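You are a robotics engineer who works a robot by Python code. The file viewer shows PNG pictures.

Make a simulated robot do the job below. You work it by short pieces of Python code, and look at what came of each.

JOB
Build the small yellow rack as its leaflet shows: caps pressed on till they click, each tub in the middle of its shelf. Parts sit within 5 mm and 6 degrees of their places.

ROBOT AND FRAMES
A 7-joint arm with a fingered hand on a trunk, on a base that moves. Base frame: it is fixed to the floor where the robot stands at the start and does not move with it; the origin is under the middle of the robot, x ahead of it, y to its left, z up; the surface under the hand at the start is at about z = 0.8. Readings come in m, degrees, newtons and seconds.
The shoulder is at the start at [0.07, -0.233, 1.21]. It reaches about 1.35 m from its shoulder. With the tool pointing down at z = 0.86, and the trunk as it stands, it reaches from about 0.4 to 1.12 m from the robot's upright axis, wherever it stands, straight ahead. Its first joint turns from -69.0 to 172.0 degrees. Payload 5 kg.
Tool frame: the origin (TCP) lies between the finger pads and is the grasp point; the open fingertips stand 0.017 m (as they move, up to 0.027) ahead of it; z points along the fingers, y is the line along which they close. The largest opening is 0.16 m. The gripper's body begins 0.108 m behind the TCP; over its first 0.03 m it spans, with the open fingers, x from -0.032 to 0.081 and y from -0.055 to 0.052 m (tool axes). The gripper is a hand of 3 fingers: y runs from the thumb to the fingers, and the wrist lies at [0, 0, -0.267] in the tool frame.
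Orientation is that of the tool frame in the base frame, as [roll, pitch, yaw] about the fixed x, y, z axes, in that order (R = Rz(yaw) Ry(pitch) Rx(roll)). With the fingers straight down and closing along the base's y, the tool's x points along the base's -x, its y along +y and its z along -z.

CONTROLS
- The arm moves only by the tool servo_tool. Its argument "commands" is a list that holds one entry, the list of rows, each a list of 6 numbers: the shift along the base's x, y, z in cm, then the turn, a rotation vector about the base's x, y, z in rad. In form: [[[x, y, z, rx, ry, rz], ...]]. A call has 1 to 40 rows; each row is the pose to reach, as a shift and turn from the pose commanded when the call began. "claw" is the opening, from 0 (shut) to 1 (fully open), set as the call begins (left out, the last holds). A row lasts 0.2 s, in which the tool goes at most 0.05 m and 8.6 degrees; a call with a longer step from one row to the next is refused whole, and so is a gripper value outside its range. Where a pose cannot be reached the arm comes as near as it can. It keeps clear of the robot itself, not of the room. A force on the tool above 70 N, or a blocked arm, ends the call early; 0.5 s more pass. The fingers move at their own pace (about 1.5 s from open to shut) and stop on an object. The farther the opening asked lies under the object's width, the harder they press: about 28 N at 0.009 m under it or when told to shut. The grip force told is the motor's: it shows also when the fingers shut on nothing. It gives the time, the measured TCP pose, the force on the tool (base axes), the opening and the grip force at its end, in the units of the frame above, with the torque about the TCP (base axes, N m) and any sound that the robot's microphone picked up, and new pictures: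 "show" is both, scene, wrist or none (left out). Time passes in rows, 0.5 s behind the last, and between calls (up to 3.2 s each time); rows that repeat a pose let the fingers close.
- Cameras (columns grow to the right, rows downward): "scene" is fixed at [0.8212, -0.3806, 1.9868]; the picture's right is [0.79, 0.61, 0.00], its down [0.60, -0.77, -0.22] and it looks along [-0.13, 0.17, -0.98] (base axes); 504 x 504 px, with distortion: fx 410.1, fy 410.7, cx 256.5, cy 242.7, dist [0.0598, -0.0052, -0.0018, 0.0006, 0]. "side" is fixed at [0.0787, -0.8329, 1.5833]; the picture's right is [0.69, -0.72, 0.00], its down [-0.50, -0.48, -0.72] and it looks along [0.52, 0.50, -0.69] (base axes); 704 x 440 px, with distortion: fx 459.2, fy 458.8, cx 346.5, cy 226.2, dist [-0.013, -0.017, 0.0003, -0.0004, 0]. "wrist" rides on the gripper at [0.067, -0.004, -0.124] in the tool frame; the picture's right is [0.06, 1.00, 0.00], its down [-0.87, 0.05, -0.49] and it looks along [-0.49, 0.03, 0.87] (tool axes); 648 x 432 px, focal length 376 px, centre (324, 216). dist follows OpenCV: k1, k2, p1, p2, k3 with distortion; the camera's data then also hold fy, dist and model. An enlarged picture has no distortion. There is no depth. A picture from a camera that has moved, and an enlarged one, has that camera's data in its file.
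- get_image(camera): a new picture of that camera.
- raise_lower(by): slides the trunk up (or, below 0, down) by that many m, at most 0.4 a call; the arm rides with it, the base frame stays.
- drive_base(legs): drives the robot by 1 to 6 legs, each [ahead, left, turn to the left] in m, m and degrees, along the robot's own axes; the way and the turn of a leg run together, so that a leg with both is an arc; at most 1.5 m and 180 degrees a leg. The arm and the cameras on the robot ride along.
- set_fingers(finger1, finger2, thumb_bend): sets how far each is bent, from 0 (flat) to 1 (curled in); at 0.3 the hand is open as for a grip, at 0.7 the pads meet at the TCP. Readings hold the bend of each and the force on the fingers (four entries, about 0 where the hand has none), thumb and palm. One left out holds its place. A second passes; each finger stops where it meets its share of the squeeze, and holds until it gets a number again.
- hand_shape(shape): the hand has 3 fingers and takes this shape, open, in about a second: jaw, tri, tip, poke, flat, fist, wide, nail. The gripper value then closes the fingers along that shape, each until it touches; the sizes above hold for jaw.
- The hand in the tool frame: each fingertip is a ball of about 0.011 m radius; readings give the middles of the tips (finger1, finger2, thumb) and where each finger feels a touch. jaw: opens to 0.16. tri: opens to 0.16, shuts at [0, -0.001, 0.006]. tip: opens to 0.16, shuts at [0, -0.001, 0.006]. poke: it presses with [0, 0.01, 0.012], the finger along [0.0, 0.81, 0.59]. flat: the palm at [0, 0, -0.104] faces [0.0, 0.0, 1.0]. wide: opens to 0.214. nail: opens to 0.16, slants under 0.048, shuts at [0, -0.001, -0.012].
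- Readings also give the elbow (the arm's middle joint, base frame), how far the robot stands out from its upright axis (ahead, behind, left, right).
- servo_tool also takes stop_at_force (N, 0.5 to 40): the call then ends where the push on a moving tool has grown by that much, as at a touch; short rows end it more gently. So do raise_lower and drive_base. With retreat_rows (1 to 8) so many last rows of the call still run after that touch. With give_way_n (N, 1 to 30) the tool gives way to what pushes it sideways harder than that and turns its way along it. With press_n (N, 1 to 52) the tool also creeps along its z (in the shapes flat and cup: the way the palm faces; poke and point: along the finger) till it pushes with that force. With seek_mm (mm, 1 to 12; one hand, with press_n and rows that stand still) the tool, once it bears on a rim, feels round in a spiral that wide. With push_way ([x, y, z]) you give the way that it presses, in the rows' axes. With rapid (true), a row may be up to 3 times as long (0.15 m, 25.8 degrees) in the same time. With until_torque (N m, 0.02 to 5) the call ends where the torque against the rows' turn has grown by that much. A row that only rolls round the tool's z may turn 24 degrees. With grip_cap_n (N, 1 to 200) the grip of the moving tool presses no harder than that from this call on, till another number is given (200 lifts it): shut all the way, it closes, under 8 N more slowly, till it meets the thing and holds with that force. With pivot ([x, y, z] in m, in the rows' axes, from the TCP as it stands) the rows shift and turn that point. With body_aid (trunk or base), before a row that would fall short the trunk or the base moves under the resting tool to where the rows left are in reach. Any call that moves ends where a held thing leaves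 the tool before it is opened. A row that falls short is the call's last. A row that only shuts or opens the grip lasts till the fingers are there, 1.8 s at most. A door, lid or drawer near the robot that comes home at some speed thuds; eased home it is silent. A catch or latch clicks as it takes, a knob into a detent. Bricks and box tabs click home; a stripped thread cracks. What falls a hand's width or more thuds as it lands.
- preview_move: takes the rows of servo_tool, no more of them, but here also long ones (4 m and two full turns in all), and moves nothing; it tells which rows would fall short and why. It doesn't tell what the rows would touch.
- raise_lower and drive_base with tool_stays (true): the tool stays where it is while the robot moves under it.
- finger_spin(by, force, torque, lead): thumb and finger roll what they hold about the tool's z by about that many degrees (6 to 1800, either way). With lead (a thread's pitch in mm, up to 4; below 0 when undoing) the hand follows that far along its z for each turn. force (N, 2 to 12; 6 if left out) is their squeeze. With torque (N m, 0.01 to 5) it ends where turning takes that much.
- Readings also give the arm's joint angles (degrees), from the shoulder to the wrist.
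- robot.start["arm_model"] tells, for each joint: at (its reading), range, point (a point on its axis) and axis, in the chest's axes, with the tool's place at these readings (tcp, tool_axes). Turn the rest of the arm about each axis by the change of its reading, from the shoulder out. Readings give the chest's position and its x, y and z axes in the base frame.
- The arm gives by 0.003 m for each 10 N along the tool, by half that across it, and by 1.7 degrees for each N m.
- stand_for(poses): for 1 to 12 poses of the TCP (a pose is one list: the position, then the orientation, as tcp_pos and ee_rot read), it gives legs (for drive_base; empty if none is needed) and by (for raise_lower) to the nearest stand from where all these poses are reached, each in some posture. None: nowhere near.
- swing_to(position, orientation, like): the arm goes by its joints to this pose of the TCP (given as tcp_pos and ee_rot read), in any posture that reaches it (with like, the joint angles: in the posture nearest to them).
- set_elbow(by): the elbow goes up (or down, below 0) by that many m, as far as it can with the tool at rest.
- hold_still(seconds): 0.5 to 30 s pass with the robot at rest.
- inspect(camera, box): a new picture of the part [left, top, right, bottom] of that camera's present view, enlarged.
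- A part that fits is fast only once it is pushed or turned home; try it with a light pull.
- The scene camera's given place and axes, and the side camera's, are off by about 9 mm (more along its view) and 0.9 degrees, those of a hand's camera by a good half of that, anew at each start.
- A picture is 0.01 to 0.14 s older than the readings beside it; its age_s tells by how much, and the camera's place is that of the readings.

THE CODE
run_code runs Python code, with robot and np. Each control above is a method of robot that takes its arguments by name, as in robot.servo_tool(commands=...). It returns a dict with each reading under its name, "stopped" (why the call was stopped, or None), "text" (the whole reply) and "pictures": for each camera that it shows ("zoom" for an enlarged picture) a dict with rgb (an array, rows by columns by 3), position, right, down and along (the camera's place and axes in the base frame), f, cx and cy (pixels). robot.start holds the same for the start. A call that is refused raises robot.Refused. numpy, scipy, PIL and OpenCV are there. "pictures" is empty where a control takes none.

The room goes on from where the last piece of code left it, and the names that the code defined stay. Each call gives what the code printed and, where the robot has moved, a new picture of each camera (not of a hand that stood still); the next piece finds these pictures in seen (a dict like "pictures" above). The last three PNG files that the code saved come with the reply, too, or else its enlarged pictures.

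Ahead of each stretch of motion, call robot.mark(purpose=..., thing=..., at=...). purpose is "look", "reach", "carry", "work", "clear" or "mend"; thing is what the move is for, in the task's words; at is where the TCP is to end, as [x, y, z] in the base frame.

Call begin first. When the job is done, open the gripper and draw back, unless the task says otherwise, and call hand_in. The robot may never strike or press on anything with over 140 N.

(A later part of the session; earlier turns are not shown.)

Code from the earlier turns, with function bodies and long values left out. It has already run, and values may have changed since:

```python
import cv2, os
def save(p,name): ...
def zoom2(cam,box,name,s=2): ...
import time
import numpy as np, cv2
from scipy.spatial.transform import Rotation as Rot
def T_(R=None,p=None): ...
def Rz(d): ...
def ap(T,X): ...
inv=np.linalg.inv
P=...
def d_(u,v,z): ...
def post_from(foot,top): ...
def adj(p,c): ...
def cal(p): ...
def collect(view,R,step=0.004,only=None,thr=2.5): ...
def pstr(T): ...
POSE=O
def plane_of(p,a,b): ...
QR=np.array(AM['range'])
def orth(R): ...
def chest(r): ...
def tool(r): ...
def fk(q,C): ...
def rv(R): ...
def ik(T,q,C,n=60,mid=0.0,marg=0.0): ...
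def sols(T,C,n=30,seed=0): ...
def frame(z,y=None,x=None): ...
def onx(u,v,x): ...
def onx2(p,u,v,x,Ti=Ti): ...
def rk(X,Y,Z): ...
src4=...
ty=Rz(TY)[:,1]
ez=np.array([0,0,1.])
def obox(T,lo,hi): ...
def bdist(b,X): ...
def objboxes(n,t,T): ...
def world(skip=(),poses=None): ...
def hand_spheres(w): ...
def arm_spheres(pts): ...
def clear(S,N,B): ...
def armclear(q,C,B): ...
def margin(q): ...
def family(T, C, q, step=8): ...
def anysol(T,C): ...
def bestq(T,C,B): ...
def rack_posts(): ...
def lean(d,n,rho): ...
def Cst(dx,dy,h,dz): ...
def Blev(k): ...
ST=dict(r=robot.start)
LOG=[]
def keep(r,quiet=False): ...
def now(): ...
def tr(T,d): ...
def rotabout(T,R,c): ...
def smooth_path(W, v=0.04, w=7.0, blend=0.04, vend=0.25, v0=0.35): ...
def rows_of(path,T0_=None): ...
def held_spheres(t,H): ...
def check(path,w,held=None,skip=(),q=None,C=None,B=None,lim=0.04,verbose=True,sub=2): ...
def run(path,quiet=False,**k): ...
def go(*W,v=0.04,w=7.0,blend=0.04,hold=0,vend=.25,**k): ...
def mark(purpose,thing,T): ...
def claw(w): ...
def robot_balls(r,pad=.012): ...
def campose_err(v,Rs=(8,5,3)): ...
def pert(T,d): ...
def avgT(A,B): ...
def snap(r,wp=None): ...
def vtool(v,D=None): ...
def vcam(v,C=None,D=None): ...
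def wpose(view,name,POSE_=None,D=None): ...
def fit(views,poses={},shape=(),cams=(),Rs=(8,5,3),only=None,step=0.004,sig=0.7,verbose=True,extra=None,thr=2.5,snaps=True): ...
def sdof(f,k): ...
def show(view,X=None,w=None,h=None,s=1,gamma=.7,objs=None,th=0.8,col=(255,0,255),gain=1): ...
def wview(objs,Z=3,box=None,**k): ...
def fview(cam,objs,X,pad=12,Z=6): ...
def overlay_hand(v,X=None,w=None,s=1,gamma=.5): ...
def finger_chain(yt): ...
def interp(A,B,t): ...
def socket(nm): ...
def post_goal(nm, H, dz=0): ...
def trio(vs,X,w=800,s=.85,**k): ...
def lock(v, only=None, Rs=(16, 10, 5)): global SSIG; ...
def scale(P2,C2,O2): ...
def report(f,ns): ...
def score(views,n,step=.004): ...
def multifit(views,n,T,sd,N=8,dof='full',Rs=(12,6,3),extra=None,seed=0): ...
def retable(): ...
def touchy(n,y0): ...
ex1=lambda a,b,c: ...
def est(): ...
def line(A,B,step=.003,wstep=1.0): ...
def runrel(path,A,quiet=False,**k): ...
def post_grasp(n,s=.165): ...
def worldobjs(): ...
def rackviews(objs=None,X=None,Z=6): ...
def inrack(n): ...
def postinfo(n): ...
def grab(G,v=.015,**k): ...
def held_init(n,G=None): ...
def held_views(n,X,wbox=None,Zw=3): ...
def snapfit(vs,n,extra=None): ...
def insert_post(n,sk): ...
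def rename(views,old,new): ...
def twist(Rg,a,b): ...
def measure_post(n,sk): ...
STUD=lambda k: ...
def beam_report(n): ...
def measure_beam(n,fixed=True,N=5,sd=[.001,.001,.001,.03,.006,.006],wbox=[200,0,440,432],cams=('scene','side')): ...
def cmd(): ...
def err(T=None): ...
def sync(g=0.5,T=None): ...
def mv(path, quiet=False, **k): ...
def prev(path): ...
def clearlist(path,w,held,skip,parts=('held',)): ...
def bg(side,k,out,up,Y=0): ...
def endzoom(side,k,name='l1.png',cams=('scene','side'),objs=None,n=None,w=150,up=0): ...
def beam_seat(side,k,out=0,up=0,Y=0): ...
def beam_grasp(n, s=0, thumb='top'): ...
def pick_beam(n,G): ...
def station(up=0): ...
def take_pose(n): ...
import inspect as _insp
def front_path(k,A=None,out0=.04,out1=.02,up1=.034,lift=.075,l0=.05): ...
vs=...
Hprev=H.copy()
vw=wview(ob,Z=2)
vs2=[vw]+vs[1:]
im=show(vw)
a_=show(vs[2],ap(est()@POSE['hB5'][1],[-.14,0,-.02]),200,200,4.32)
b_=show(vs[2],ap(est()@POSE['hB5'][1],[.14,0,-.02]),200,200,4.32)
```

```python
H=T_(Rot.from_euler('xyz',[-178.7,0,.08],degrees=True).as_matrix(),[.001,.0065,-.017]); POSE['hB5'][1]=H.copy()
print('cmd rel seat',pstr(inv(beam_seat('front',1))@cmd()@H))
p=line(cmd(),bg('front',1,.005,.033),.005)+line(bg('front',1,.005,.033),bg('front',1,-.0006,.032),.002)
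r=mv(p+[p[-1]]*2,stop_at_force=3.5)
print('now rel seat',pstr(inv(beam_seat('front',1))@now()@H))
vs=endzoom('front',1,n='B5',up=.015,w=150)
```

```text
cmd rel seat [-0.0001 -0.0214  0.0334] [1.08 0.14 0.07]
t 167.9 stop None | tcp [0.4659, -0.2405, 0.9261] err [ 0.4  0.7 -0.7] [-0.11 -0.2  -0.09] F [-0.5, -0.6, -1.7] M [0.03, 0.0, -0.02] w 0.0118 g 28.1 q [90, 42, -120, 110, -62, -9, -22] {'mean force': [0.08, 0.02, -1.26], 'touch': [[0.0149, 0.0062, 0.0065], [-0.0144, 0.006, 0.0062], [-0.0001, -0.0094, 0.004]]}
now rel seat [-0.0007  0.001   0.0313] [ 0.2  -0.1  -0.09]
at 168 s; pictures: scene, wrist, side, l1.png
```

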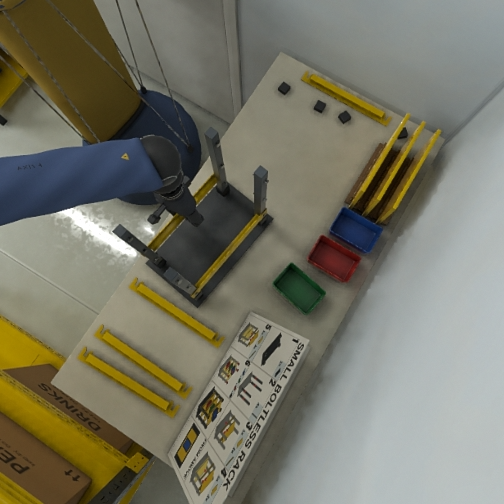

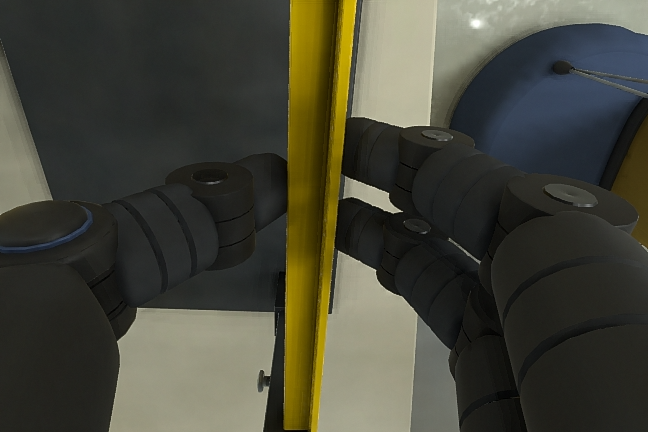

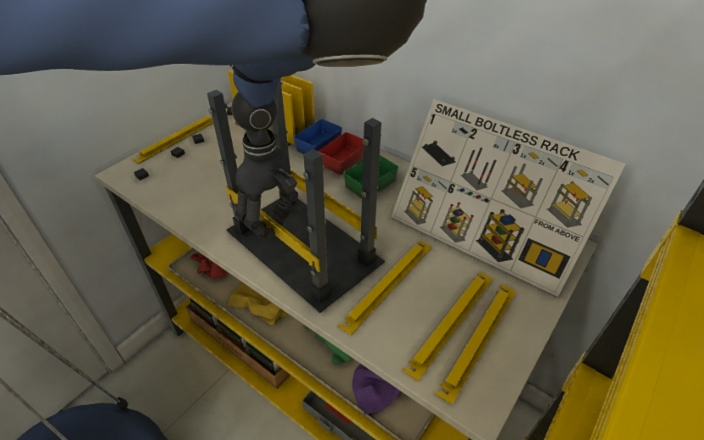

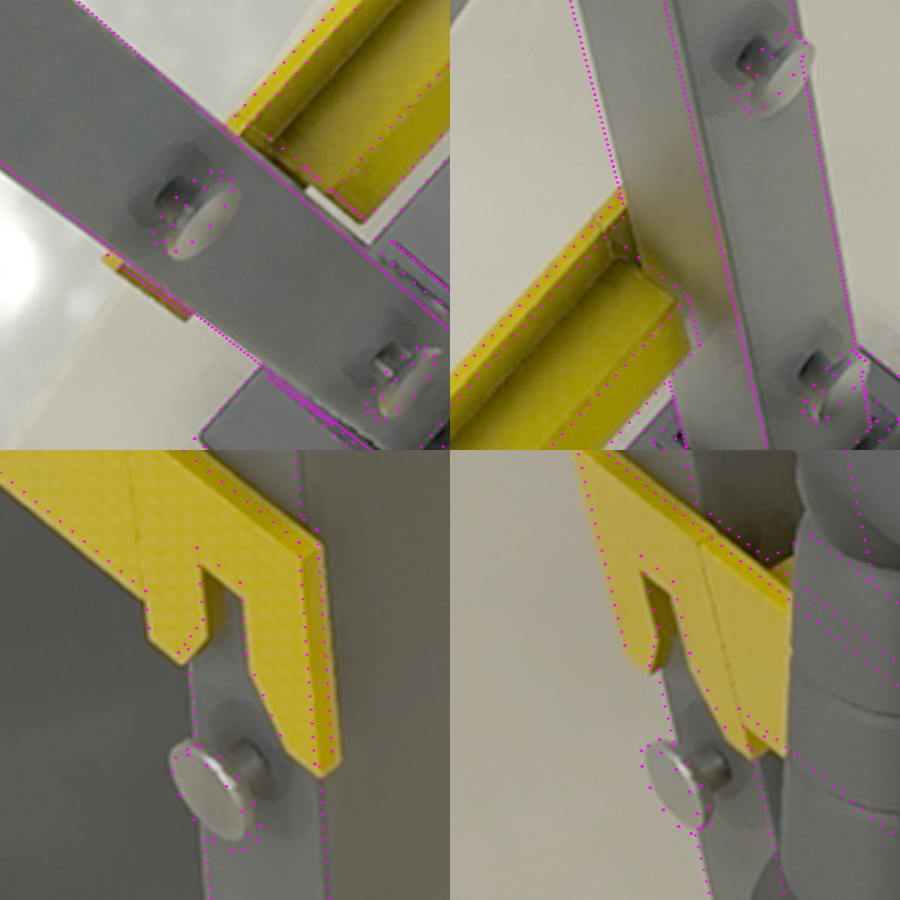

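```python
p=line(cmd(),bg('front',1,-.0009,.006),.005)+line(bg('front',1,-.0009,.006),bg('front',1,-.0006,-.0015),.002)
r=mv(p+[p[-1]],stop_at_force=5)
print('now rel seat',pstr(inv(beam_seat('front',1))@now()@H))
vs=endzoom('front',1,n='B5',up=0,w=150)
```

```text
t 170.6 stop stopped in row 11: the force on the tool changed by as much as was asked; the commanded pose now lies on the row's line, as far along as the tool got | tcp [0.4649, -0.242, 0.8957] err [-0.7 -0.8  0. ] [-0.1   0.    0.21] F [-1.3, 0.2, -0.4] M [0.05, 0.02, 0.01] w 0.0123 g 27.5 q [89, 41, -121, 108, -60, -10, -23] {'touch': [[0.0153, 0.0061, 0.0056], [-0.0149, 0.0058, 0.005], [-0.0001, -0.0089, 0.0036]]}
now rel seat [0.0008 0.0001 0.0009] [ 0.   -0.1   0.21]
at 171 s; pictures: scene, wrist, side, l1.png
```

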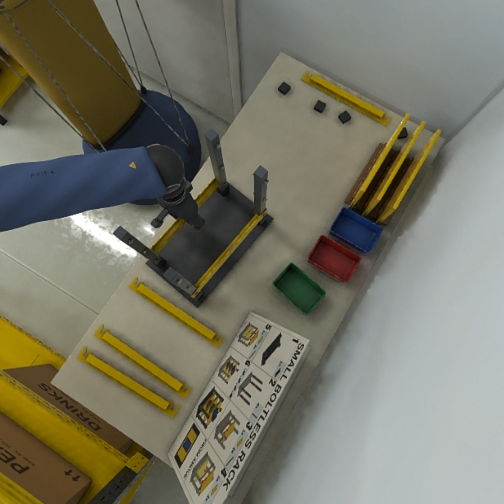

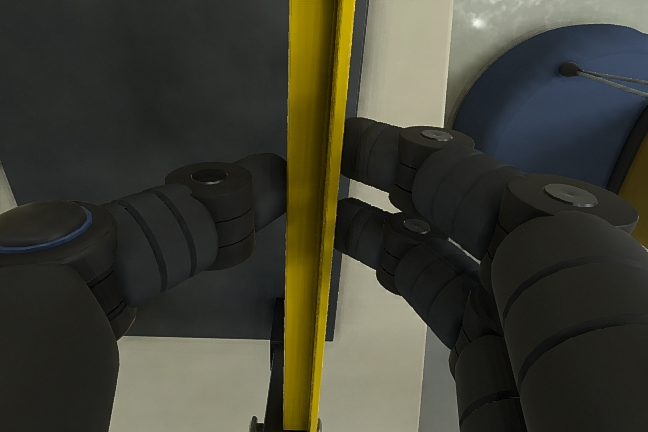

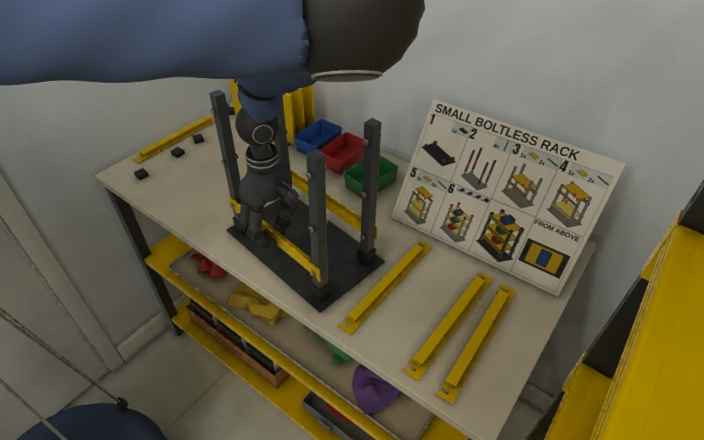

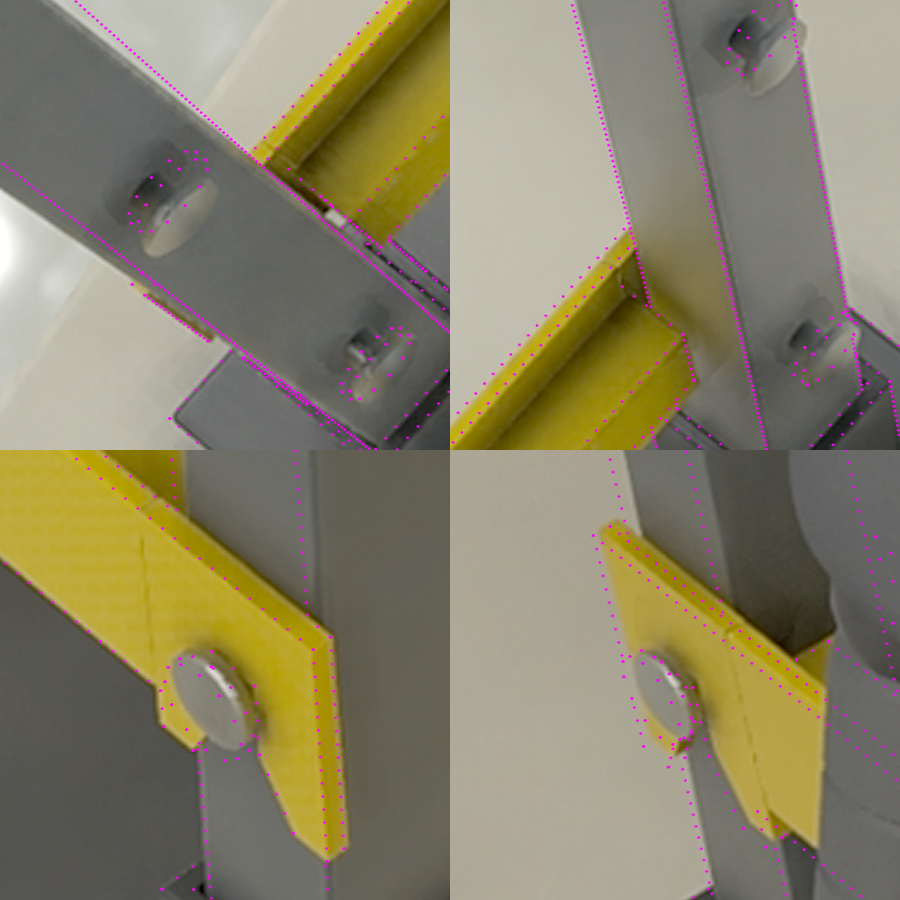

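```python
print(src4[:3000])
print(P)
v1=fview('side',['S1','S2','S3','blue','C4'],np.array([[.78,.05,.8],[.9,.4,.97],[.75,.36,.8],[.92,.05,.97]]),pad=10)
v2=fview('scene',['S1','S2','S3','blue','C4'],np.array([[.78,.0,.8],[.9,.4,.97],[.72,.4,.8],[.95,.05,.97]]),pad=10)
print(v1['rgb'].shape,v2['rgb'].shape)
save(v2['rgb'],'l1.png')
```

```text
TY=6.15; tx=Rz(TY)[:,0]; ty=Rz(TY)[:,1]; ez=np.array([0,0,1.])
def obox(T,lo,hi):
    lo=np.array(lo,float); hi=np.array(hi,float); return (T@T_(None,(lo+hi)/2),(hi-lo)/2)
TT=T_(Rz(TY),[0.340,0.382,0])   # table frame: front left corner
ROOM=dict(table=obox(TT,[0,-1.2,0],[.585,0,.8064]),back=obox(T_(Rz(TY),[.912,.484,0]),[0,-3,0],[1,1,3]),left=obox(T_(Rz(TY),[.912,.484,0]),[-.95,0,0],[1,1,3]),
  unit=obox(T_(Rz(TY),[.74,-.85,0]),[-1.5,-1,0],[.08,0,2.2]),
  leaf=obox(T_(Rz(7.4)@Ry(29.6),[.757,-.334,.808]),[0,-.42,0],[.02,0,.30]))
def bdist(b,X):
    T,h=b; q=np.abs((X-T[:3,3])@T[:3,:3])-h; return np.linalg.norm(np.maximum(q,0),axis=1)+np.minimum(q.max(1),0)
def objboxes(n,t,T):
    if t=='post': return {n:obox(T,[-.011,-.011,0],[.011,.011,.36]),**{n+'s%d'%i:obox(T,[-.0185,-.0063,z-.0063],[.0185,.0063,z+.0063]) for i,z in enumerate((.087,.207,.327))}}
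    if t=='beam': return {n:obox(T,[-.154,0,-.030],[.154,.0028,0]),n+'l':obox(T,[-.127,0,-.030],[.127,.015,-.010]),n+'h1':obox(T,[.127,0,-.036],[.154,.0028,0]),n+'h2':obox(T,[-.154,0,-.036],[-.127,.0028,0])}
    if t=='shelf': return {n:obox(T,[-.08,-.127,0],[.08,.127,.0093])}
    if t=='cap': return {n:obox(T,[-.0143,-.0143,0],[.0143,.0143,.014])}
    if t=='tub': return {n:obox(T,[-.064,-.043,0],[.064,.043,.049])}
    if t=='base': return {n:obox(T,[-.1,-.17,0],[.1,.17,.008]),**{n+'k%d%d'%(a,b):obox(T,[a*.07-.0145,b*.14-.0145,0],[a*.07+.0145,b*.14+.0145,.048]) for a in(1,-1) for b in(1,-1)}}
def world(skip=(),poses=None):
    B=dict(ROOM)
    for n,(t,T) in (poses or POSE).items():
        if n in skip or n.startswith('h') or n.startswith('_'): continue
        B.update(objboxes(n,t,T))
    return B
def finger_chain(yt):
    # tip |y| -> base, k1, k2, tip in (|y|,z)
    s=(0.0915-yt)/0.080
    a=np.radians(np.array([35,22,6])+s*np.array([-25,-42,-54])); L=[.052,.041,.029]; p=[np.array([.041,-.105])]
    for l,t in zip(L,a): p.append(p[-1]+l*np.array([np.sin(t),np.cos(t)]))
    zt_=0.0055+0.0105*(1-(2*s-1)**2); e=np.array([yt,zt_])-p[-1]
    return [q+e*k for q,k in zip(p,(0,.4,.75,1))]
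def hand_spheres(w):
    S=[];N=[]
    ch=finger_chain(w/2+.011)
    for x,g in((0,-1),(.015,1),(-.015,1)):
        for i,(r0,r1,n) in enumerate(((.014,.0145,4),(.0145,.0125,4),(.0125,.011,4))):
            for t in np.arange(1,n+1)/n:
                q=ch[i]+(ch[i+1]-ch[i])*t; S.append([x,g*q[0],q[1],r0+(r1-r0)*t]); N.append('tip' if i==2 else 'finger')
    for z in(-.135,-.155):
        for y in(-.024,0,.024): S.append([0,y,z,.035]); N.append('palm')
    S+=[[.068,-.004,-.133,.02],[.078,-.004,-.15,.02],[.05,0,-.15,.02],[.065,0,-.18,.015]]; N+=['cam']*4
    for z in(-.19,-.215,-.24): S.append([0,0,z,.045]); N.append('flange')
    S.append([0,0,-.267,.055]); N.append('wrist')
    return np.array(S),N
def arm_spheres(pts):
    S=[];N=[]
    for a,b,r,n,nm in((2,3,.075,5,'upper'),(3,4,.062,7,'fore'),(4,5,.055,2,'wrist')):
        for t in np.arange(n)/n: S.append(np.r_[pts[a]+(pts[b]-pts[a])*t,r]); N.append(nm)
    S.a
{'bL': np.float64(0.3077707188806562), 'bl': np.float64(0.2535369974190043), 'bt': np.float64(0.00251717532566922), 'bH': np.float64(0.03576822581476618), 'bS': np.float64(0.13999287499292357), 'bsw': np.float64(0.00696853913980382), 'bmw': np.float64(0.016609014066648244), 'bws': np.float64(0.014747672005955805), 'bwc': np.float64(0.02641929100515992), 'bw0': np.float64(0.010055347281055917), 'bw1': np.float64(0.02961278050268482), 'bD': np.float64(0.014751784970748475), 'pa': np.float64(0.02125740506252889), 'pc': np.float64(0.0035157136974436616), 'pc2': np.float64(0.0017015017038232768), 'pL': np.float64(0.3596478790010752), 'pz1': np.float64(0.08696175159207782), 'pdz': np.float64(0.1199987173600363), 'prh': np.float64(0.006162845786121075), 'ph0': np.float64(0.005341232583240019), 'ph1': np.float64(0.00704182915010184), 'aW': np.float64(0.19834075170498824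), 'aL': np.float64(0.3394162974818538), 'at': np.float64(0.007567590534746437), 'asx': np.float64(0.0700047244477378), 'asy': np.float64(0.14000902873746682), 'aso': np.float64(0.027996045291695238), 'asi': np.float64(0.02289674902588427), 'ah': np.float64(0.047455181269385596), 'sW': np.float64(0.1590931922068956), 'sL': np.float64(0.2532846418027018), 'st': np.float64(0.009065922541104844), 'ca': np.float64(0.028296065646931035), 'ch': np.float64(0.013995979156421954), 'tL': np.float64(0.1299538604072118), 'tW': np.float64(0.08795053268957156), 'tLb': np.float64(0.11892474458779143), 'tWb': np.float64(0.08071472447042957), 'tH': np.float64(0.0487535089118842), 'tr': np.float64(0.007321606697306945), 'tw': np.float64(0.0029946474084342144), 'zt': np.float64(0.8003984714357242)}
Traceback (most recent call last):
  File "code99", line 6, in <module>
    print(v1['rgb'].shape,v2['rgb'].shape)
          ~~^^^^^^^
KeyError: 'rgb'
at 171 s; pictures: 711_zoom.png, 712_zoom.png, 713_zoom.png
```

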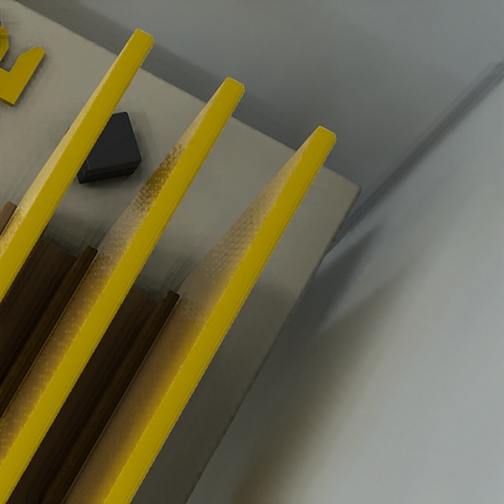

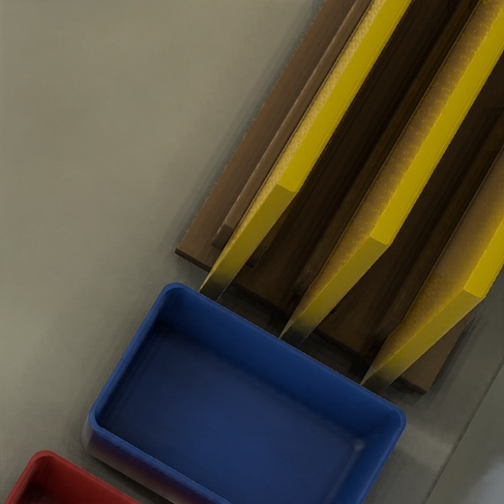

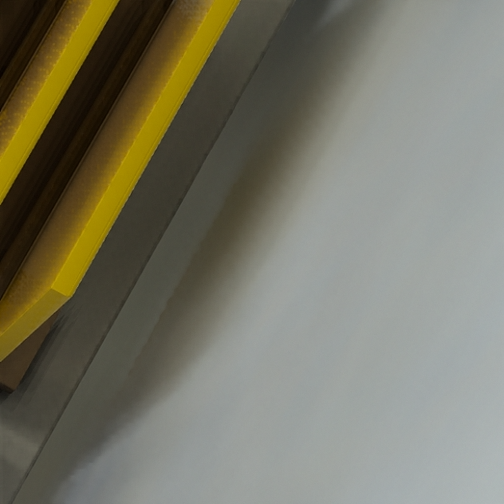

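```python
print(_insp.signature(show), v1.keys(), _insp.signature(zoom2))
X=np.array([.80,.2,.85])
a_=show(v1,X,700,560,1.5,gamma=.6); b_=show(v2,X,900,900,1.0,gamma=.6)
print(a_.shape,b_.shape)
save(a_,'l1.png'); save(b_,'l2.png')
```

```text
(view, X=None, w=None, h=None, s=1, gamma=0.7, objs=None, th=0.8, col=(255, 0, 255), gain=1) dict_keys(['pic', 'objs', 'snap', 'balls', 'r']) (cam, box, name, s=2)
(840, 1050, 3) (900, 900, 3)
at 171 s; pictures: l1.png, l2.png
```

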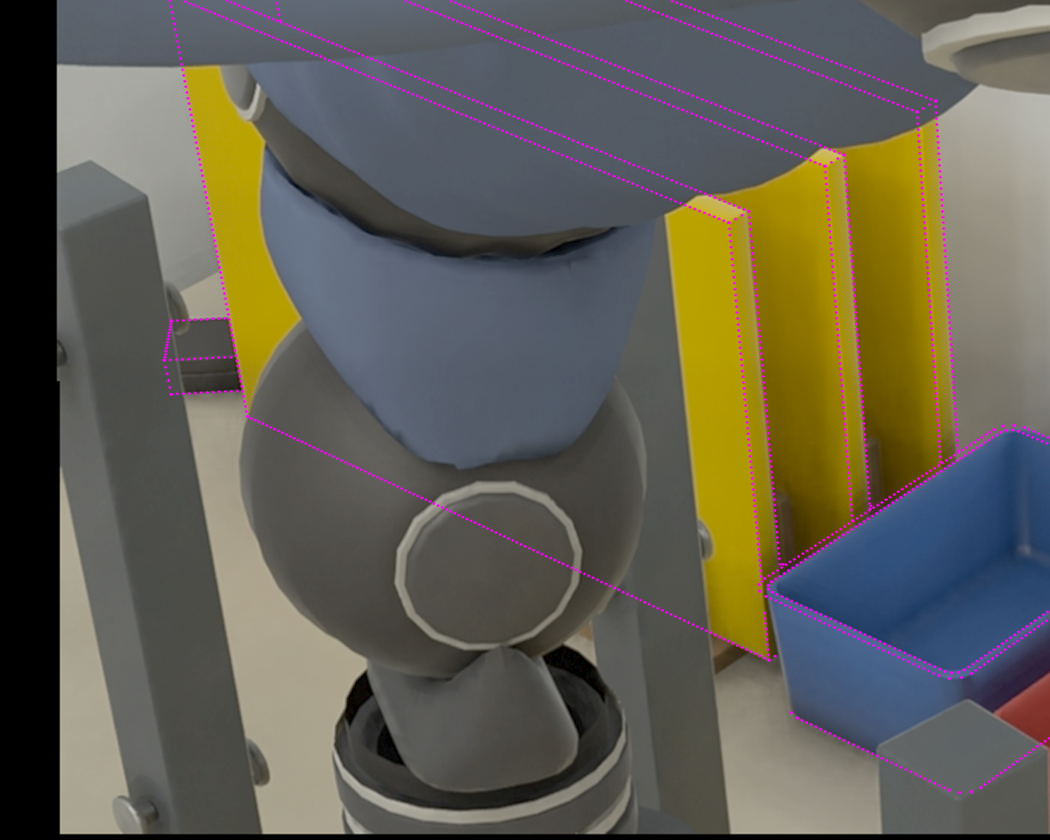

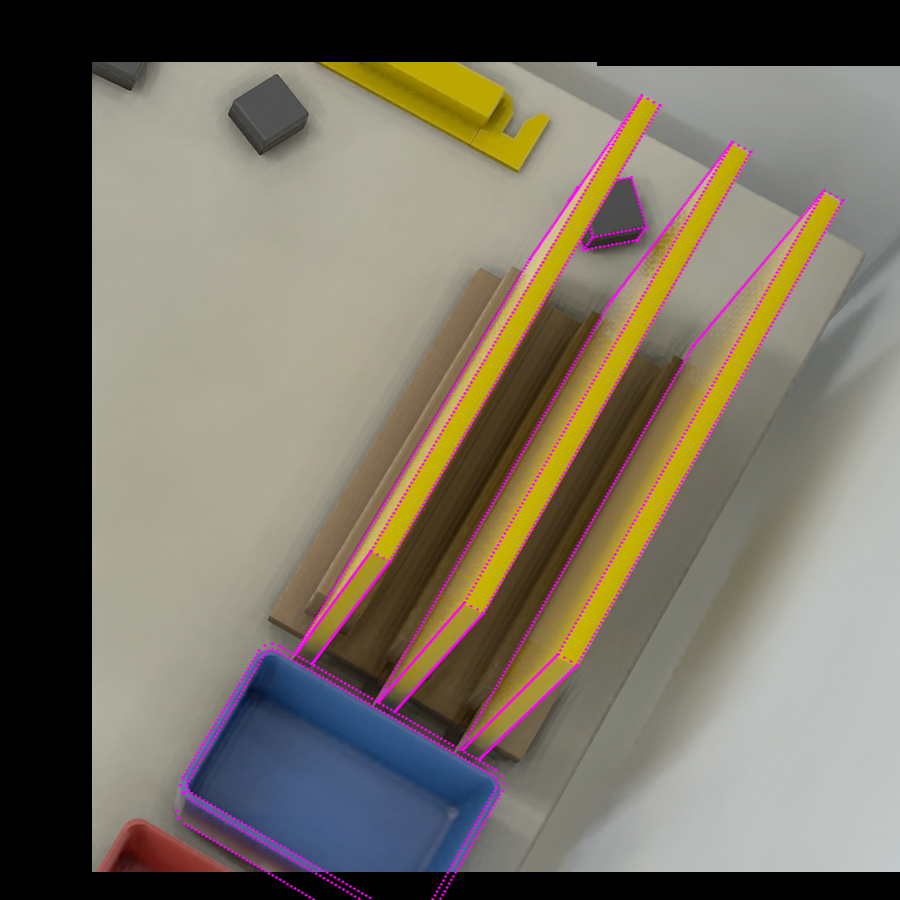

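```python
rows=[]
for L_ in LOG:
    if 'bend' in L_ and 'fingertips' in L_:
        b=L_['bend']; f=L_['fingertips']; rows.append((b,f,L_.get('width'),L_.get('grip_force')))
print(len(rows), rows[0])
seenb=set()
for b,f,w,g in sorted(rows,key=lambda a:a[2]):
    key=round(w,3)
    if key in seenb: continue
    seenb.add(key); print(w,g,b,f)
print(robot.start['bend'],robot.start['fingertips'],robot.start['width'])
print(QR)
print(ST['r']['text'])
```

```text
58 ([0.3, 0.3, 0.3], [[0.0151, 0.0895, 0.0065], [-0.0151, 0.0899, 0.0065], [0.0004, -0.0921, 0.0051]], 0.16, 0.1)
0.0117 28.0 [0.68, 0.68, 0.66] [[0.0147, 0.0143, 0.0054], [-0.0147, 0.0137, 0.0059], [0.0001, -0.0183, 0.0036]]
0.0125 11.7 [0.69, 0.69, 0.67] [[0.0152, 0.0128, 0.0054], [-0.0143, 0.0144, 0.0053], [0.0002, -0.0146, 0.0038]]
0.0172 28.9 [0.65, 0.65, 0.66] [[0.015, 0.0195, 0.007], [-0.0145, 0.0201, 0.0077], [0.0001, -0.0176, 0.0023]]
0.018 27.9 [0.67, 0.66, 0.65] [[0.0144, 0.0183, 0.0064], [-0.0151, 0.0175, 0.0059], [-0.0007, -0.0193, 0.0043]]
0.0189 28.0 [0.66, 0.66, 0.66] [[0.0147, 0.0198, 0.0061], [-0.0144, 0.0206, 0.0059], [-0.0003, -0.0183, 0.0037]]
0.0262 0.0 [0.63, 0.63, 0.63] [[0.0153, 0.0254, 0.0079], [-0.0151, 0.0242, 0.0072], [-0.0003, -0.0236, 0.0043]]
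0.0268 0.1 [0.63, 0.63, 0.63] [[0.0156, 0.0251, 0.0064], [-0.0152, 0.0241, 0.0067], [0.0001, -0.0251, 0.005]]
0.028 0.0 [0.63, 0.63, 0.63] [[0.0149, 0.0245, 0.0058], [-0.0154, 0.0249, 0.0064], [-0.0002, -0.0257, 0.0047]]
0.0298 0.1 [0.63, 0.63, 0.62] [[0.0154, 0.0252, 0.0059], [-0.0148, 0.0243, 0.0062], [-0.0002, -0.0259, 0.0049]]
0.0307 0.1 [0.63, 0.63, 0.62] [[0.0156, 0.0254, 0.0057], [-0.0147, 0.0254, 0.0065], [0.0003, -0.0262, 0.0051]]
0.0317 0.1 [0.63, 0.63, 0.62] [[0.0156, 0.0254, 0.0057], [-0.0147, 0.0254, 0.0065], [0.0005, -0.0268, 0.0052]]
0.0341 0.0 [0.62, 0.62, 0.61] [[0.0149, 0.0275, 0.0063], [-0.0142, 0.0272, 0.0058], [-0.0002, -0.0293, 0.0047]]
0.0346 0.1 [0.62, 0.62, 0.61] [[0.0154, 0.0264, 0.0059], [-0.0142, 0.0268, 0.0067], [-0.0007, -0.0289, 0.0037]]
0.0356 0.1 [0.62, 0.61, 0.61] [[0.0147, 0.0265, 0.0056], [-0.0148, 0.0277, 0.0057], [-0.0001, -0.0304, 0.0056]]
0.0366 0.1 [0.61, 0.61, 0.61] [[0.0151, 0.0278, 0.0053], [-0.0145, 0.0268, 0.0066], [-0.0002, -0.0305, 0.0043]]
0.16 0.1 [0.3, 0.3, 0.3] [[0.0151, 0.0895, 0.0065], [-0.0151, 0.0899, 0.0065], [0.0004, -0.0921, 0.0051]]
[0.3, 0.3, 0.3] [[0.0151, 0.0905, 0.0068], [-0.0146, 0.0902, 0.0073], [0.0004, -0.0921, 0.0051]] 0.16
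[[ -66.  170.]
 [ -23.  147.]
 [-147.  147.]
 [   2.  144.]
 [ -84.   84.]
 [-115.  115.]
 [-172.  172.]]
time_s: 170.6
tcp_pos: [0.4649, -0.242, 0.8957]
ee_rot: [178.7, -0.1, -91.3]
wrist_force: [-1.3, 0.2, -0.4]
torque: [0.05, 0.02, 0.01]
width: 0.0123
grip_force: 27.5
shape: jaw
bend: [0.69, 0.69, 0.66]
finger forces: [13.5, 13.6, 0.1, 0.1, 25.7, 0.0]
fingertips: [[0.0147, 0.0143, 0.0054], [-0.0147, 0.0137, 0.0059], [0.0001, -0.0183, 0.0036]]
touch: [[0.0153, 0.0061, 0.0056], [-0.0149, 0.0058, 0.005], [-0.0001, -0.0089, 0.0036]]
joint angles: [88.8, 40.8, -121.4, 108.5, -60.1, -9.8, -23.3]
elbow: [0.3324, -0.5713, 1.478]
joints allow a turn about the tool's z of: [200.0, -150.0]
trunk travel left (down, up): [-0.898, 0.042]
robot x, y, heading: [-0.1819, -0.0016, -0.3]
stands out: [0.745, 0.28, 0.28, 0.678]
chest position: [-0.1787, -0.0054, 1.5071]
chest axes: [[1.0, 0.0001, -0.0045], [-0.0001, 1.0, 0.0041], [0.0045, -0.0041, 1.0]]
stopped in row 11: the force on the tool changed by as much as was asked; the commanded pose now lies on the row's line, as far along as the tool got
at 171 s; pictures: none, as the robot has not moved
```

```python
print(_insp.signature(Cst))
POSE['B5'][1]=est()@H
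def bframe(n):
    # origin: mid-plane, middle of the right short edge; x = to the rear, y = along the length (left), z = up
    T=POSE[n][1]; c=ap(T,[0,0,P['st']/2]); u=T[:3,1]*np.sign(T[:3,1]@ty); v=T[:3,0]*np.sign(T[:3,0]@ez)
    return T_(np.c_[np.cross(u,v),u,v],c-u*P['sL']/2)
def sgrip(gam,lam=0,d=.04,v0=0,off=0,cam='up'):
    # tool pose in the board frame; off: the board's mid-plane lies at that distance towards the rear of the TCP
    g=np.radians(gam); z=np.array([0,np.cos(g),-np.sin(g)]); z=z*np.cos(np.radians(lam))+np.array([1,0,0])*np.sin(np.radians(lam))
    y=np.array([1.,0,0])*(1 if cam=='up' else -1); y=y-z*(y@z); y/=np.linalg.norm(y)
    return T_(np.c_[np.cross(y,z),y,z],[-off,d,v0])
def sseat(k,up=0,X=0,Y=0):
    # board frame of a shelf that lies on level k, its rear face down
    return POSE['base'][1]@T_(np.c_[[0,0,-1],[0,1,0],[1,0,0]],[X,-P['sL']/2+Y,.1015+.12*(k-1)+P['st']/2+up])
for n in('S1','S2','S3'): print(pstr(bframe(n)))
print(np.linalg.det(sseat(1)[:3,:3]))
C_now=chest(ST['r']); print(pstr(C_now), pstr(Cst(-.182,0,0,.30)))
Bw=world(['S1','S2','S3','blue','red','green'])
t0=time.time()
for gam in(15,30):
  for st in [(-.182,0,0,.3),(-.05,0,0,.3),(0.04,0,0,.3),(0.04,0,25,.3),(0.04,0,50,.3),(0.04,-.15,50,.3),(0.04,-.15,25,.3),(0.04,-.15,25,.1),(0.04,-.15,0,.3)]:
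    C=Cst(*st); G=sgrip(gam,0,.04,0,.029); o=[]
    for T in(bframe('S1')@G,bframe('S3')@G,sseat(1)@G,sseat(3,.09)@G):
        b=bestq(T,C,Bw); o.append('%5.2f m%3d c%3d'%(b[0],b[2],b[3]*1000))
    print(gam,st,' | '.join(o))
print(time.time()-t0)
```

```text
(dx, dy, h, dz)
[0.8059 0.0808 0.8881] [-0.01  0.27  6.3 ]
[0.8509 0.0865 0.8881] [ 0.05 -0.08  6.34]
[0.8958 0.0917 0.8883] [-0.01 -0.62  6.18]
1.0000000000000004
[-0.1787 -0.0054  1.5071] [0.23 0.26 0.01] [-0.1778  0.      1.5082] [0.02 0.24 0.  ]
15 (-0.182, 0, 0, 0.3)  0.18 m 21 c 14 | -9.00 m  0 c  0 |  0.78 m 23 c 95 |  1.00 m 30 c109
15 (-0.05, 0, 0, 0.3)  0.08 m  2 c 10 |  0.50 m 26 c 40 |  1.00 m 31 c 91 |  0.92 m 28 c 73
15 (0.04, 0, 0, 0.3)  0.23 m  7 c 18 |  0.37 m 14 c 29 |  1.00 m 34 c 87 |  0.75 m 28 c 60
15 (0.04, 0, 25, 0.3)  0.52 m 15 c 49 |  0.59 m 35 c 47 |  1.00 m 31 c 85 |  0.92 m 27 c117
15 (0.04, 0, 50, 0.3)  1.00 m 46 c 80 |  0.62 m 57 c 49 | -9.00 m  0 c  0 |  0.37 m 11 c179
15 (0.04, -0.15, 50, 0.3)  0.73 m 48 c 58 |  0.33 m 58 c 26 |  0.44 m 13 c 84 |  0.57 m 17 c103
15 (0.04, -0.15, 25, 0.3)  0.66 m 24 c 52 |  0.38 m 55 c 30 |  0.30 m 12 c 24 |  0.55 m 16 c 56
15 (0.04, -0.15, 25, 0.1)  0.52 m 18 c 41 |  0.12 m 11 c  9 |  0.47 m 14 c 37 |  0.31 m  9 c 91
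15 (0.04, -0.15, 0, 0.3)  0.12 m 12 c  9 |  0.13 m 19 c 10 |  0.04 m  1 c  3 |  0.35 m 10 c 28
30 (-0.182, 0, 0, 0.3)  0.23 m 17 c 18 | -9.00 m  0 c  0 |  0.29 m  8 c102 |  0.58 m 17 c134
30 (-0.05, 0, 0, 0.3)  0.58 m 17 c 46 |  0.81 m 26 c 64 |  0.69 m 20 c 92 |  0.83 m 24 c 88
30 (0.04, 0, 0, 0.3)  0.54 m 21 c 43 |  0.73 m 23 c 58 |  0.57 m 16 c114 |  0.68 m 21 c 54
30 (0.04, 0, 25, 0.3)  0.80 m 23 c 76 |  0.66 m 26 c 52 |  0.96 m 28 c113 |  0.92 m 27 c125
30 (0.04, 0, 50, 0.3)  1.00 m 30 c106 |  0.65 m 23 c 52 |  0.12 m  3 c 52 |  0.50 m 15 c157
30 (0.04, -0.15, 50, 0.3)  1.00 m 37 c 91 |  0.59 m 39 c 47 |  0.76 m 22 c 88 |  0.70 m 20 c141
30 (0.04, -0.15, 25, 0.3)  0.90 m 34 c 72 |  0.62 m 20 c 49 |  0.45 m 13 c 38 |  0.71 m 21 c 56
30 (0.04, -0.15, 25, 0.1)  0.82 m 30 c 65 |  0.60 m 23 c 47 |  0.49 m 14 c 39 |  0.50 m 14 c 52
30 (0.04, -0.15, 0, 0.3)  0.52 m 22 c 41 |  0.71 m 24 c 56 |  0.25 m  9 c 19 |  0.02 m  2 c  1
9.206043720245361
at 171 s; pictures: none, as the robot has not moved
```

```python
Hb=POSE['hB2'][1]
def front_pose(k,flip,out=0,up=0):
    Hf=T_(Rz(180),[0,0,0])@H if flip else H
    return beam_seat('front',k,out,up)@inv(Hf)
def st_take(flip):
    B=station(); R=frame(-B[:3,2],y=-B[:3,1]*(-1 if flip else 1)); return T_(R,ap(B,[0,.0074,-.0195])-R@np.array([0,0,.005]))
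G=sgrip(20,0,.04,0,.029)
tests={'S1':bframe('S1')@G,'S3':bframe('S3')@G,'s1':sseat(1)@G,'s3':sseat(3,.09)@G,
 'B1':beam_grasp('B1',0),'B4':beam_grasp('B4',0),'B6':beam_grasp('B6',0),'bk2':beam_seat('back',2)@inv(Hb),'bk3top':beam_seat('back',3,.04,.1)@inv(Hb),
 'put':station()@inv(Hb),'take+':st_take(1),'fr2+':front_pose(2,1,.03,.03),'fr3+':front_pose(3,1,.03,.1),'fr2':front_pose(2,0,.03,.03)}
print(' '*26,'   '.join('%8s'%k for k in tests))
for st in [(-.182,0,0,.3),(-.08,0,15,.3),(-.05,0,25,.3),(0,0,15,.3),(0,0,25,.3),(0,0,35,.3),(0.04,0,25,.3),(0.04,0,35,.3),(0,0,30,.2),(0,0,30,.34)]:
    C=Cst(*st); o=[]
    for k,T in tests.items():
        b=bestq(T,C,Bw); o.append('%5.2f %4d '%(b[0],b[1][6] if b[1] is not None else 0))
    print('%26s'%str(st),''.join(o))
```

```text
S1         S3         s1         s3         B1         B4         B6        bk2     bk3top        put      take+       fr2+       fr3+        fr2
       (-0.182, 0, 0, 0.3)  0.28  169 -9.00    0  0.61 -130  0.92 -137  0.28   14  0.90    1 -9.00    0  1.00 -156  0.67 -154  0.51   54  1.00   82  0.65  164  0.60  167  0.63  -14 
       (-0.08, 0, 15, 0.3)  0.34  170  0.52  171  0.93 -144  1.00 -129  0.31   21  1.00    7  0.27   72  0.72 -161 -9.00    0  0.52   61  1.00   82 -9.00    0 -9.00    0  0.15   -6 
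       (-0.05, 0, 25, 0.3)  0.42  162  0.70  166  0.96 -107  1.00 -155  0.33   19  1.00   10  0.25   81  0.60 -161 -9.00    0  0.31   59  0.95   83 -9.00    0 -9.00    0 -9.00    0 
           (0, 0, 15, 0.3)  0.39  159  0.64  162  1.00 -125  1.00 -105  0.32   24  1.00    8  0.23  105  0.56 -164 -9.00    0  0.20   64  0.94   78 -9.00    0 -9.00    0 -9.00    0 
           (0, 0, 25, 0.3)  0.53  156  0.76  159  1.00 -114  1.00 -157  0.23   31  1.00   11  0.23  109  0.52 -163 -9.00    0  0.12   61  0.94   77 -9.00    0 -9.00    0 -9.00    0 
           (0, 0, 35, 0.3)  0.66  153  0.74  158  0.73 -110  0.94 -101  0.24   26  1.00   17  0.21  111  0.49 -160 -9.00    0  0.08   56  0.55   51 -9.00    0 -9.00    0 -9.00    0 
        (0.04, 0, 25, 0.3)  0.65  152  0.71  148  1.00 -114  0.97 -101  0.25   30  1.00   11  0.22  112  0.46 -164 -9.00    0 -9.00    0  0.90   72 -9.00    0 -9.00    0 -9.00    0 
        (0.04, 0, 35, 0.3)  0.78  151  0.70  145  0.71 -109  0.92 -102  0.26   26  1.00   19  0.19  116  0.42 -166 -9.00    0 -9.00    0  0.50   53 -9.00    0 -9.00    0 -9.00    0 
           (0, 0, 30, 0.2)  0.41  157  0.68  159  0.49  -99  0.87  -86  0.27   27  1.00    6  0.24  114  0.10 -168 -9.00    0  0.08   59  0.81   82 -9.00    0 -9.00    0 -9.00    0 
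          (0, 0, 30, 0.34)  0.66  156  0.76  161  0.99 -116  1.00 -163  0.22   31  1.00   16  0.23   86  0.66 -159 -9.00    0  0.12   58  0.58   25 -9.00    0 -9.00    0 -9.00    0
at 171 s; pictures: none, as the robot has not moved
```

```python
def sseat(k,up=0,X=0,Y=0):
    # board frame of a shelf that lies on level k, its rear face up
    return POSE['base'][1]@T_(np.c_[[0,0,1],[0,1,0],[-1,0,0]],[X,-P['sL']/2+Y,.1015+.12*(k-1)+P['st']/2+up])
print(np.linalg.det(sseat(1)[:3,:3]))
def famlist(T,C,B,step=10,lim=8):
    done=[]
    for q in anysol(T,C):
        if any(np.abs(q-p_).max()<12 for p_ in done): continue
        fam=family(T,C,q,step); done+=fam
        for p_ in fam[::2]:
            F,pts,ax=fk(p_,C); S,N=arm_spheres(pts); c=clear(S,N,B); k=min(c,key=lambda a:c[a][0]) if c else None
            if margin(p_)>=lim: print('  ',p_.round().astype(int),'elb',pts[3].round(2),'m',int(margin(p_)),k,(int(c[k][0]*1000),c[k][1]) if k else '')
        print('   --')
G=sgrip(15,0,.05,0,.029)
for st in[(.03,0,30,.32),(.03,0,40,.32)]:
    C=Cst(*st); print(st)
    for nm_,T in(('S1',bframe('S1')@G),('s1',sseat(1)@G)):
        print(nm_); famlist(T,C,Bw)
```

```text
1.0000000000000004
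(0.03, 0, 30, 0.32)
S1
   [  67   55 -133   87   38   30  159] elb [ 0.7  -0.4   1.37] m 14 fore (66, 'P3')
   [  60   58 -119   88   28   32  153] elb [ 0.67 -0.43  1.35] m 27 fore (43, 'P3')
   [  51   60 -105   88   18   34  147] elb [ 0.65 -0.45  1.33] m 41 fore (23, 'P3')
   [ 43  61 -91  89   9  35 142] elb [ 0.62 -0.47  1.3 ] m 55 fore (4, 'P3')
   [ 34  60 -77  89  -1  35 137] elb [ 0.6  -0.48  1.28] m 55 fore (-19, 'P3')
   [ 25  59 -63  89 -11  35 131] elb [ 0.57 -0.49  1.25] m 55 fore (-43, 'P3')
   [ 18  56 -49  88 -21  34 125] elb [ 0.54 -0.49  1.21] m 55 fore (-51, 'P3')
   [ 12  52 -36  87 -33  31 118] elb [ 0.51 -0.48  1.18] m 51 fore (-52, 'P3')
   [  8  46 -24  86 -45  28 112] elb [ 0.48 -0.46  1.14] m 39 fore (-37, 'P3')
   [  5  39 -13  84 -57  23 105] elb [ 0.45 -0.43  1.09] m 27 fore (-42, 'P1')
   [  5  32  -1  82 -68  16  99] elb [ 0.42 -0.39  1.06] m 15 fore (-51, 'P1')
   --
s1
   [-33  69 -52  85  70  54  70] elb [ 0.37 -0.67  1.33] m 13 wrist (38, 'table')
   [-42  67 -38  86  61  57  65] elb [ 0.34 -0.68  1.33] m 23 wrist (41, 'table')
   [-49  64 -25  88  49  61  59] elb [ 0.3  -0.68  1.33] m 17 wrist (45, 'table')
   [-53  60 -15  89  36  63  51] elb [ 0.27 -0.69  1.33] m 12 wrist (49, 'table')
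   [-56  56  -6  90  21  65  42] elb [ 0.23 -0.69  1.32] m 9 wrist (53, 'table')
   [-57  52   2  91   6  65  33] elb [ 0.2  -0.69  1.31] m 9 wrist (57, 'B3l')
   [-56  48   8  91 -10  65  23] elb [ 0.17 -0.68  1.29] m 9 wrist (57, 'B3l')
   [-54  44  14  90 -26  64  14] elb [ 0.14 -0.66  1.27] m 11 wrist (56, 'B3l')
   [-51  40  20  89 -41  62   4] elb [ 0.12 -0.64  1.24] m 14 wrist (54, 'B3l')
   [-48  35  26  87 -57  59  -4] elb [ 0.11 -0.61  1.2 ] m 18 wrist (50, 'B3l')
   [-43  30  32  84 -72  53 -12] elb [ 0.1  -0.58  1.16] m 12 wrist (46, 'B3l')
   --
(0.03, 0, 40, 0.32)
S1
   [  63   65 -132   90   43   29  159] elb [ 0.72 -0.37  1.39] m 15 fore (84, 'leaf')
   [  54   68 -117   90   35   31  154] elb [ 0.7  -0.4   1.37] m 29 fore (68, 'P3')
   [  44   69 -103   91   27   33  150] elb [ 0.68 -0.43  1.36] m 44 fore (50, 'P3')
   [ 33  70 -88  91  20  34 146] elb [ 0.66 -0.45  1.34] m 52 fore (34, 'P3')
   [ 23  69 -73  92  12  35 142] elb [ 0.64 -0.46  1.32] m 52 fore (18, 'P3')
   [ 13  68 -59  92   4  35 137] elb [ 0.62 -0.48  1.3 ] m 52 fore (0, 'P3')
   [  5  65 -44  92  -6  35 132] elb [ 0.59 -0.48  1.27] m 52 fore (-24, 'P3')
   [ -2  61 -31  92 -16  34 126] elb [ 0.56 -0.49  1.24] m 52 fore (-51, 'P3')
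   [ -7  55 -19  91 -29  33 119] elb [ 0.52 -0.48  1.2 ] m 53 fore (-56, 'P3')
   [ -9  49  -8  90 -42  29 112] elb [ 0.49 -0.47  1.15] m 42 fore (-39, 'P3s2')
   [ -8  41   2  88 -55  24 106] elb [ 0.45 -0.43  1.11] m 29 fore (-38, 'P1')
   [ -7  33  12  86 -67  18 100] elb [ 0.42 -0.39  1.06] m 16 fore (-52, 'P1')
   --
s1
   [-52  61 -33  82  74  56  73] elb [ 0.38 -0.64  1.33] m 9 wrist (37, 'table')
   [-54  28  33  85 -60  62  -9] elb [ 0.13 -0.59  1.22] m 11 wrist (51, 'B3l')
   [-49  24  40  82 -75  56 -17] elb [ 0.12 -0.56  1.18] m 9 wrist (46, 'B3l')
   --
at 171 s; pictures: none, as the robot has not moved
```

```python
def simdrive(T,q,s0,s1,n=12):
    for t in np.linspace(0,1,n+1)[1:]:
        q,e=ik(T,q,Cst(*(np.array(s0)+(np.array(s1)-np.array(s0))*t)),n=15,mid=0.0)
    return q,e
def turnpath(A,B,tw,n=8,ease=None):
    # from A to B with the twist about the tool's z going the way given by sign tw
    za,zb=A[:3,2],B[:3,2]; ax_=np.cross(za,zb); an=np.arctan2(np.linalg.norm(ax_),za@zb); ax_=ax_/(np.linalg.norm(ax_)+1e-12)
    Rs=Rot.from_rotvec(ax_*an).as_matrix()@A[:3,:3]; a=np.degrees(np.arctan2(Rs[:,1]@B[:3,0],Rs[:,0]@B[:3,0]))
    if tw*a<0 and tw!=0: a+=360*np.sign(tw)
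    return [T_(Rot.from_rotvec(ax_*an*t).as_matrix()@A[:3,:3]@Rz(a*t),A[:3,3]+(B[:3,3]-A[:3,3])*t) for t in np.linspace(0,1,n+1)[1:]],a
GAM=18
G=sgrip(GAM,0,.05,0,.029); Gw=bframe('S1')@G
Pre=Gw@T_(None,[0,0,-.105]); Hi_=tr(Pre,[-.03,0,1.23-Pre[2,3]])
A=cmd(); U=tr(A,[0,0,1.225-A[2,3]])
for tw in(1,-1):
    Wt,a=turnpath(U,Hi_,tw); print('twist',a)
    p=smooth_path([A,tr(A,[0,0,.05]),U]+Wt,v=.048,w=8.3,blend=.04)
    qs=check(p,.034,skip=['B5']); print(qs[::4].round())
    if tw==1:
      for st in[(.03,0,35,.3),(.03,0,45,.3),(.03,0,55,.3),(-.02,0,45,.3)]:
        q,e=simdrive(Hi_,qs[-1],(-.182,0,0,.3),st); print(st,q.round(),e)
        check(smooth_path([Hi_,Pre,Gw]),.034,skip=['B5','S1','S2','S3'],q=q,C=Cst(*st))
```

```text
twist 171.45014414556601
rows 31 ikbad [] margin 6 q7 -23.0 130.0 qend [ 73.  30. -71.  67. -54.  44. 130.] {'finger': '35mm P4@20', 'tip': '27mm P4@19', 'wrist': '75mm P2@0', 'cam': '30mm P1@2'}
[[  90.   42. -120.  109.  -62.   -9.  -23.]
 [ 103.   45. -113.  118.  -74.    3.  -17.]
 [ 113.   46. -111.  116.  -75.   16.   -5.]
 [ 107.   46. -107.  109.  -67.   21.   21.]
 [ 100.   45. -101.  100.  -61.   27.   48.]
 [  91.   43.  -93.   92.  -56.   32.   75.]
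 [  82.   38.  -84.   82.  -53.   38.  102.]
 [  75.   32.  -74.   70.  -53.   43.  125.]]
(0.03, 0, 35, 0.3) [ 25.  98. -54. 121.   2.  32. 158.] 1.5016138238276474e-05
rows 13 ikbad [] margin 24 q7 134.0 157.0 qend [ 20.  65. -59.  94.  -7.  31. 134.] {'finger': '27mm blue@12', 'wrist': '53mm leaf@8', 'tip': '29mm blue@10', 'flange': '53mm red@12', 'fore': '-19mm P3@12', 'elbow': '64mm P3@12'}
(0.03, 0, 45, 0.3) [ 22. 112. -69. 123.  24.  34. 162.] 3.16742817893806e-05
rows 13 ikbad [] margin 22 q7 145.0 161.0 qend [ 18.  76. -72.  97.  16.  31. 145.] {'finger': '27mm blue@12', 'wrist': '52mm leaf@8', 'tip': '29mm blue@10', 'flange': '53mm red@12', 'fore': '44mm P3@12'}
(0.03, 0, 55, 0.3) [ 22. 120. -86. 123.  41.  35. 164.] 2.199526450377135e-05
rows 13 ikbad [] margin 21 q7 154.0 163.0 qend [ 20.  83. -89.  97.  39.  29. 154.] {'finger': '27mm blue@12', 'wrist': '49mm leaf@8', 'tip': '29mm blue@10', 'flange': '53mm red@12', 'fore': '78mm leaf@9'}
(-0.02, 0, 45, 0.3) [ 22. 109. -66. 117.  22.  37. 164.] 3.637946654180755e-05
rows 13 ikbad [] margin 28 q7 146.0 163.0 qend [ 19.  75. -69.  91.  13.  35. 146.] {'finger': '27mm blue@12', 'wrist': '55mm leaf@8', 'tip': '29mm blue@10', 'flange': '53mm red@12', 'fore': '21mm P3@11'}
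twist -188.54985585443399
rows 33 ikbad [] margin 6 q7 -171.0 -16.0 qend [  98.   26. -134.   71.   32.   51. -171.] {'finger': '34mm P4@21', 'tip': '24mm P4@21', 'wrist': '75mm P2@0', 'cam': '30mm P1@2'}
[[  90.   42. -120.  109.  -62.   -9.  -23.]
 [ 103.   45. -113.  118.  -74.    3.  -17.]
 [ 113.   46. -112.  117.  -74.   15.  -31.]
 [ 110.   46. -111.  110.  -65.   21.  -65.]
 [ 106.   45. -109.  103.  -57.   27.  -98.]
 [ 101.   43. -107.   96.  -47.   33. -129.]
 [  98.   40. -109.   88.  -33.   41. -157.]
 [  99.   34. -123.   80.   -1.   49. -171.]
 [  98.   26. -134.   71.   32.   51. -171.]]
at 171 s; pictures: none, as the robot has not moved
```

```python
Pre=Gw@T_(None,[0,0,-.105]); Hi_=tr(Pre,[-.03,0,1.235-Pre[2,3]])
A=cmd(); U=tr(A,[0,0,1.24-A[2,3]])
Wt,a=turnpath(U,Hi_,1)
p1=[A,A]+smooth_path([A,tr(A,[0,0,.06])],v=.03,vend=.9)
p2=smooth_path([p1[-1],U]+Wt,v=.048,w=8.3,blend=.04,v0=.7)
check(p1+p2,.034,skip=['B5'])
if prev(p1+p2):
    mark('clear','beam for level 1, front',p1[-1])
    r=mv(p1,claw=claw(.034))
    if not r['stopped']:
        mark('reach','shelf for level 1',Gw)
        r=mv(p2); print(r['elbow'])
        POSE['B5'][1]=beam_seat('front',1)
        vs=rackviews()
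```

```text
rows 35 ikbad [] margin 4 q7 -24.0 130.0 qend [ 73.  30. -71.  67. -54.  44. 130.] {'tip': '36mm P4@24', 'fore': '76mm P1@1', 'wrist': '73mm P2@0', 'cam': '30mm P1@6'}
preview: every row is in reach
t 173.1 stop None | tcp [0.4646, -0.24, 0.9547] err [-1.   1.2 -1. ] [-0.11 -0.2   0.01] F [0.0, -0.9, -0.1] M [-0.01, -0.03, -0.04] w 0.0351 g 0.1 q [93, 42, -120, 112, -64, -7, -21] {}
t 180.0 stop None | tcp [0.7535, 0.0266, 1.2371] err [ 0.8 -1.5  2.1] [ 0.03 -0.14  0.18] F [-0.8, -0.5, 1.1] M [-0.01, -0.01, -0.02] w 0.0352 g 0.0 q [74, 31, -73, 69, -51, 45, 132] {}
[0.3682, -0.4891, 1.3792]
at 180 s; pictures: scene, wrist, side, 733_zoom.png, 734_zoom.png, 735_zoom.png
```

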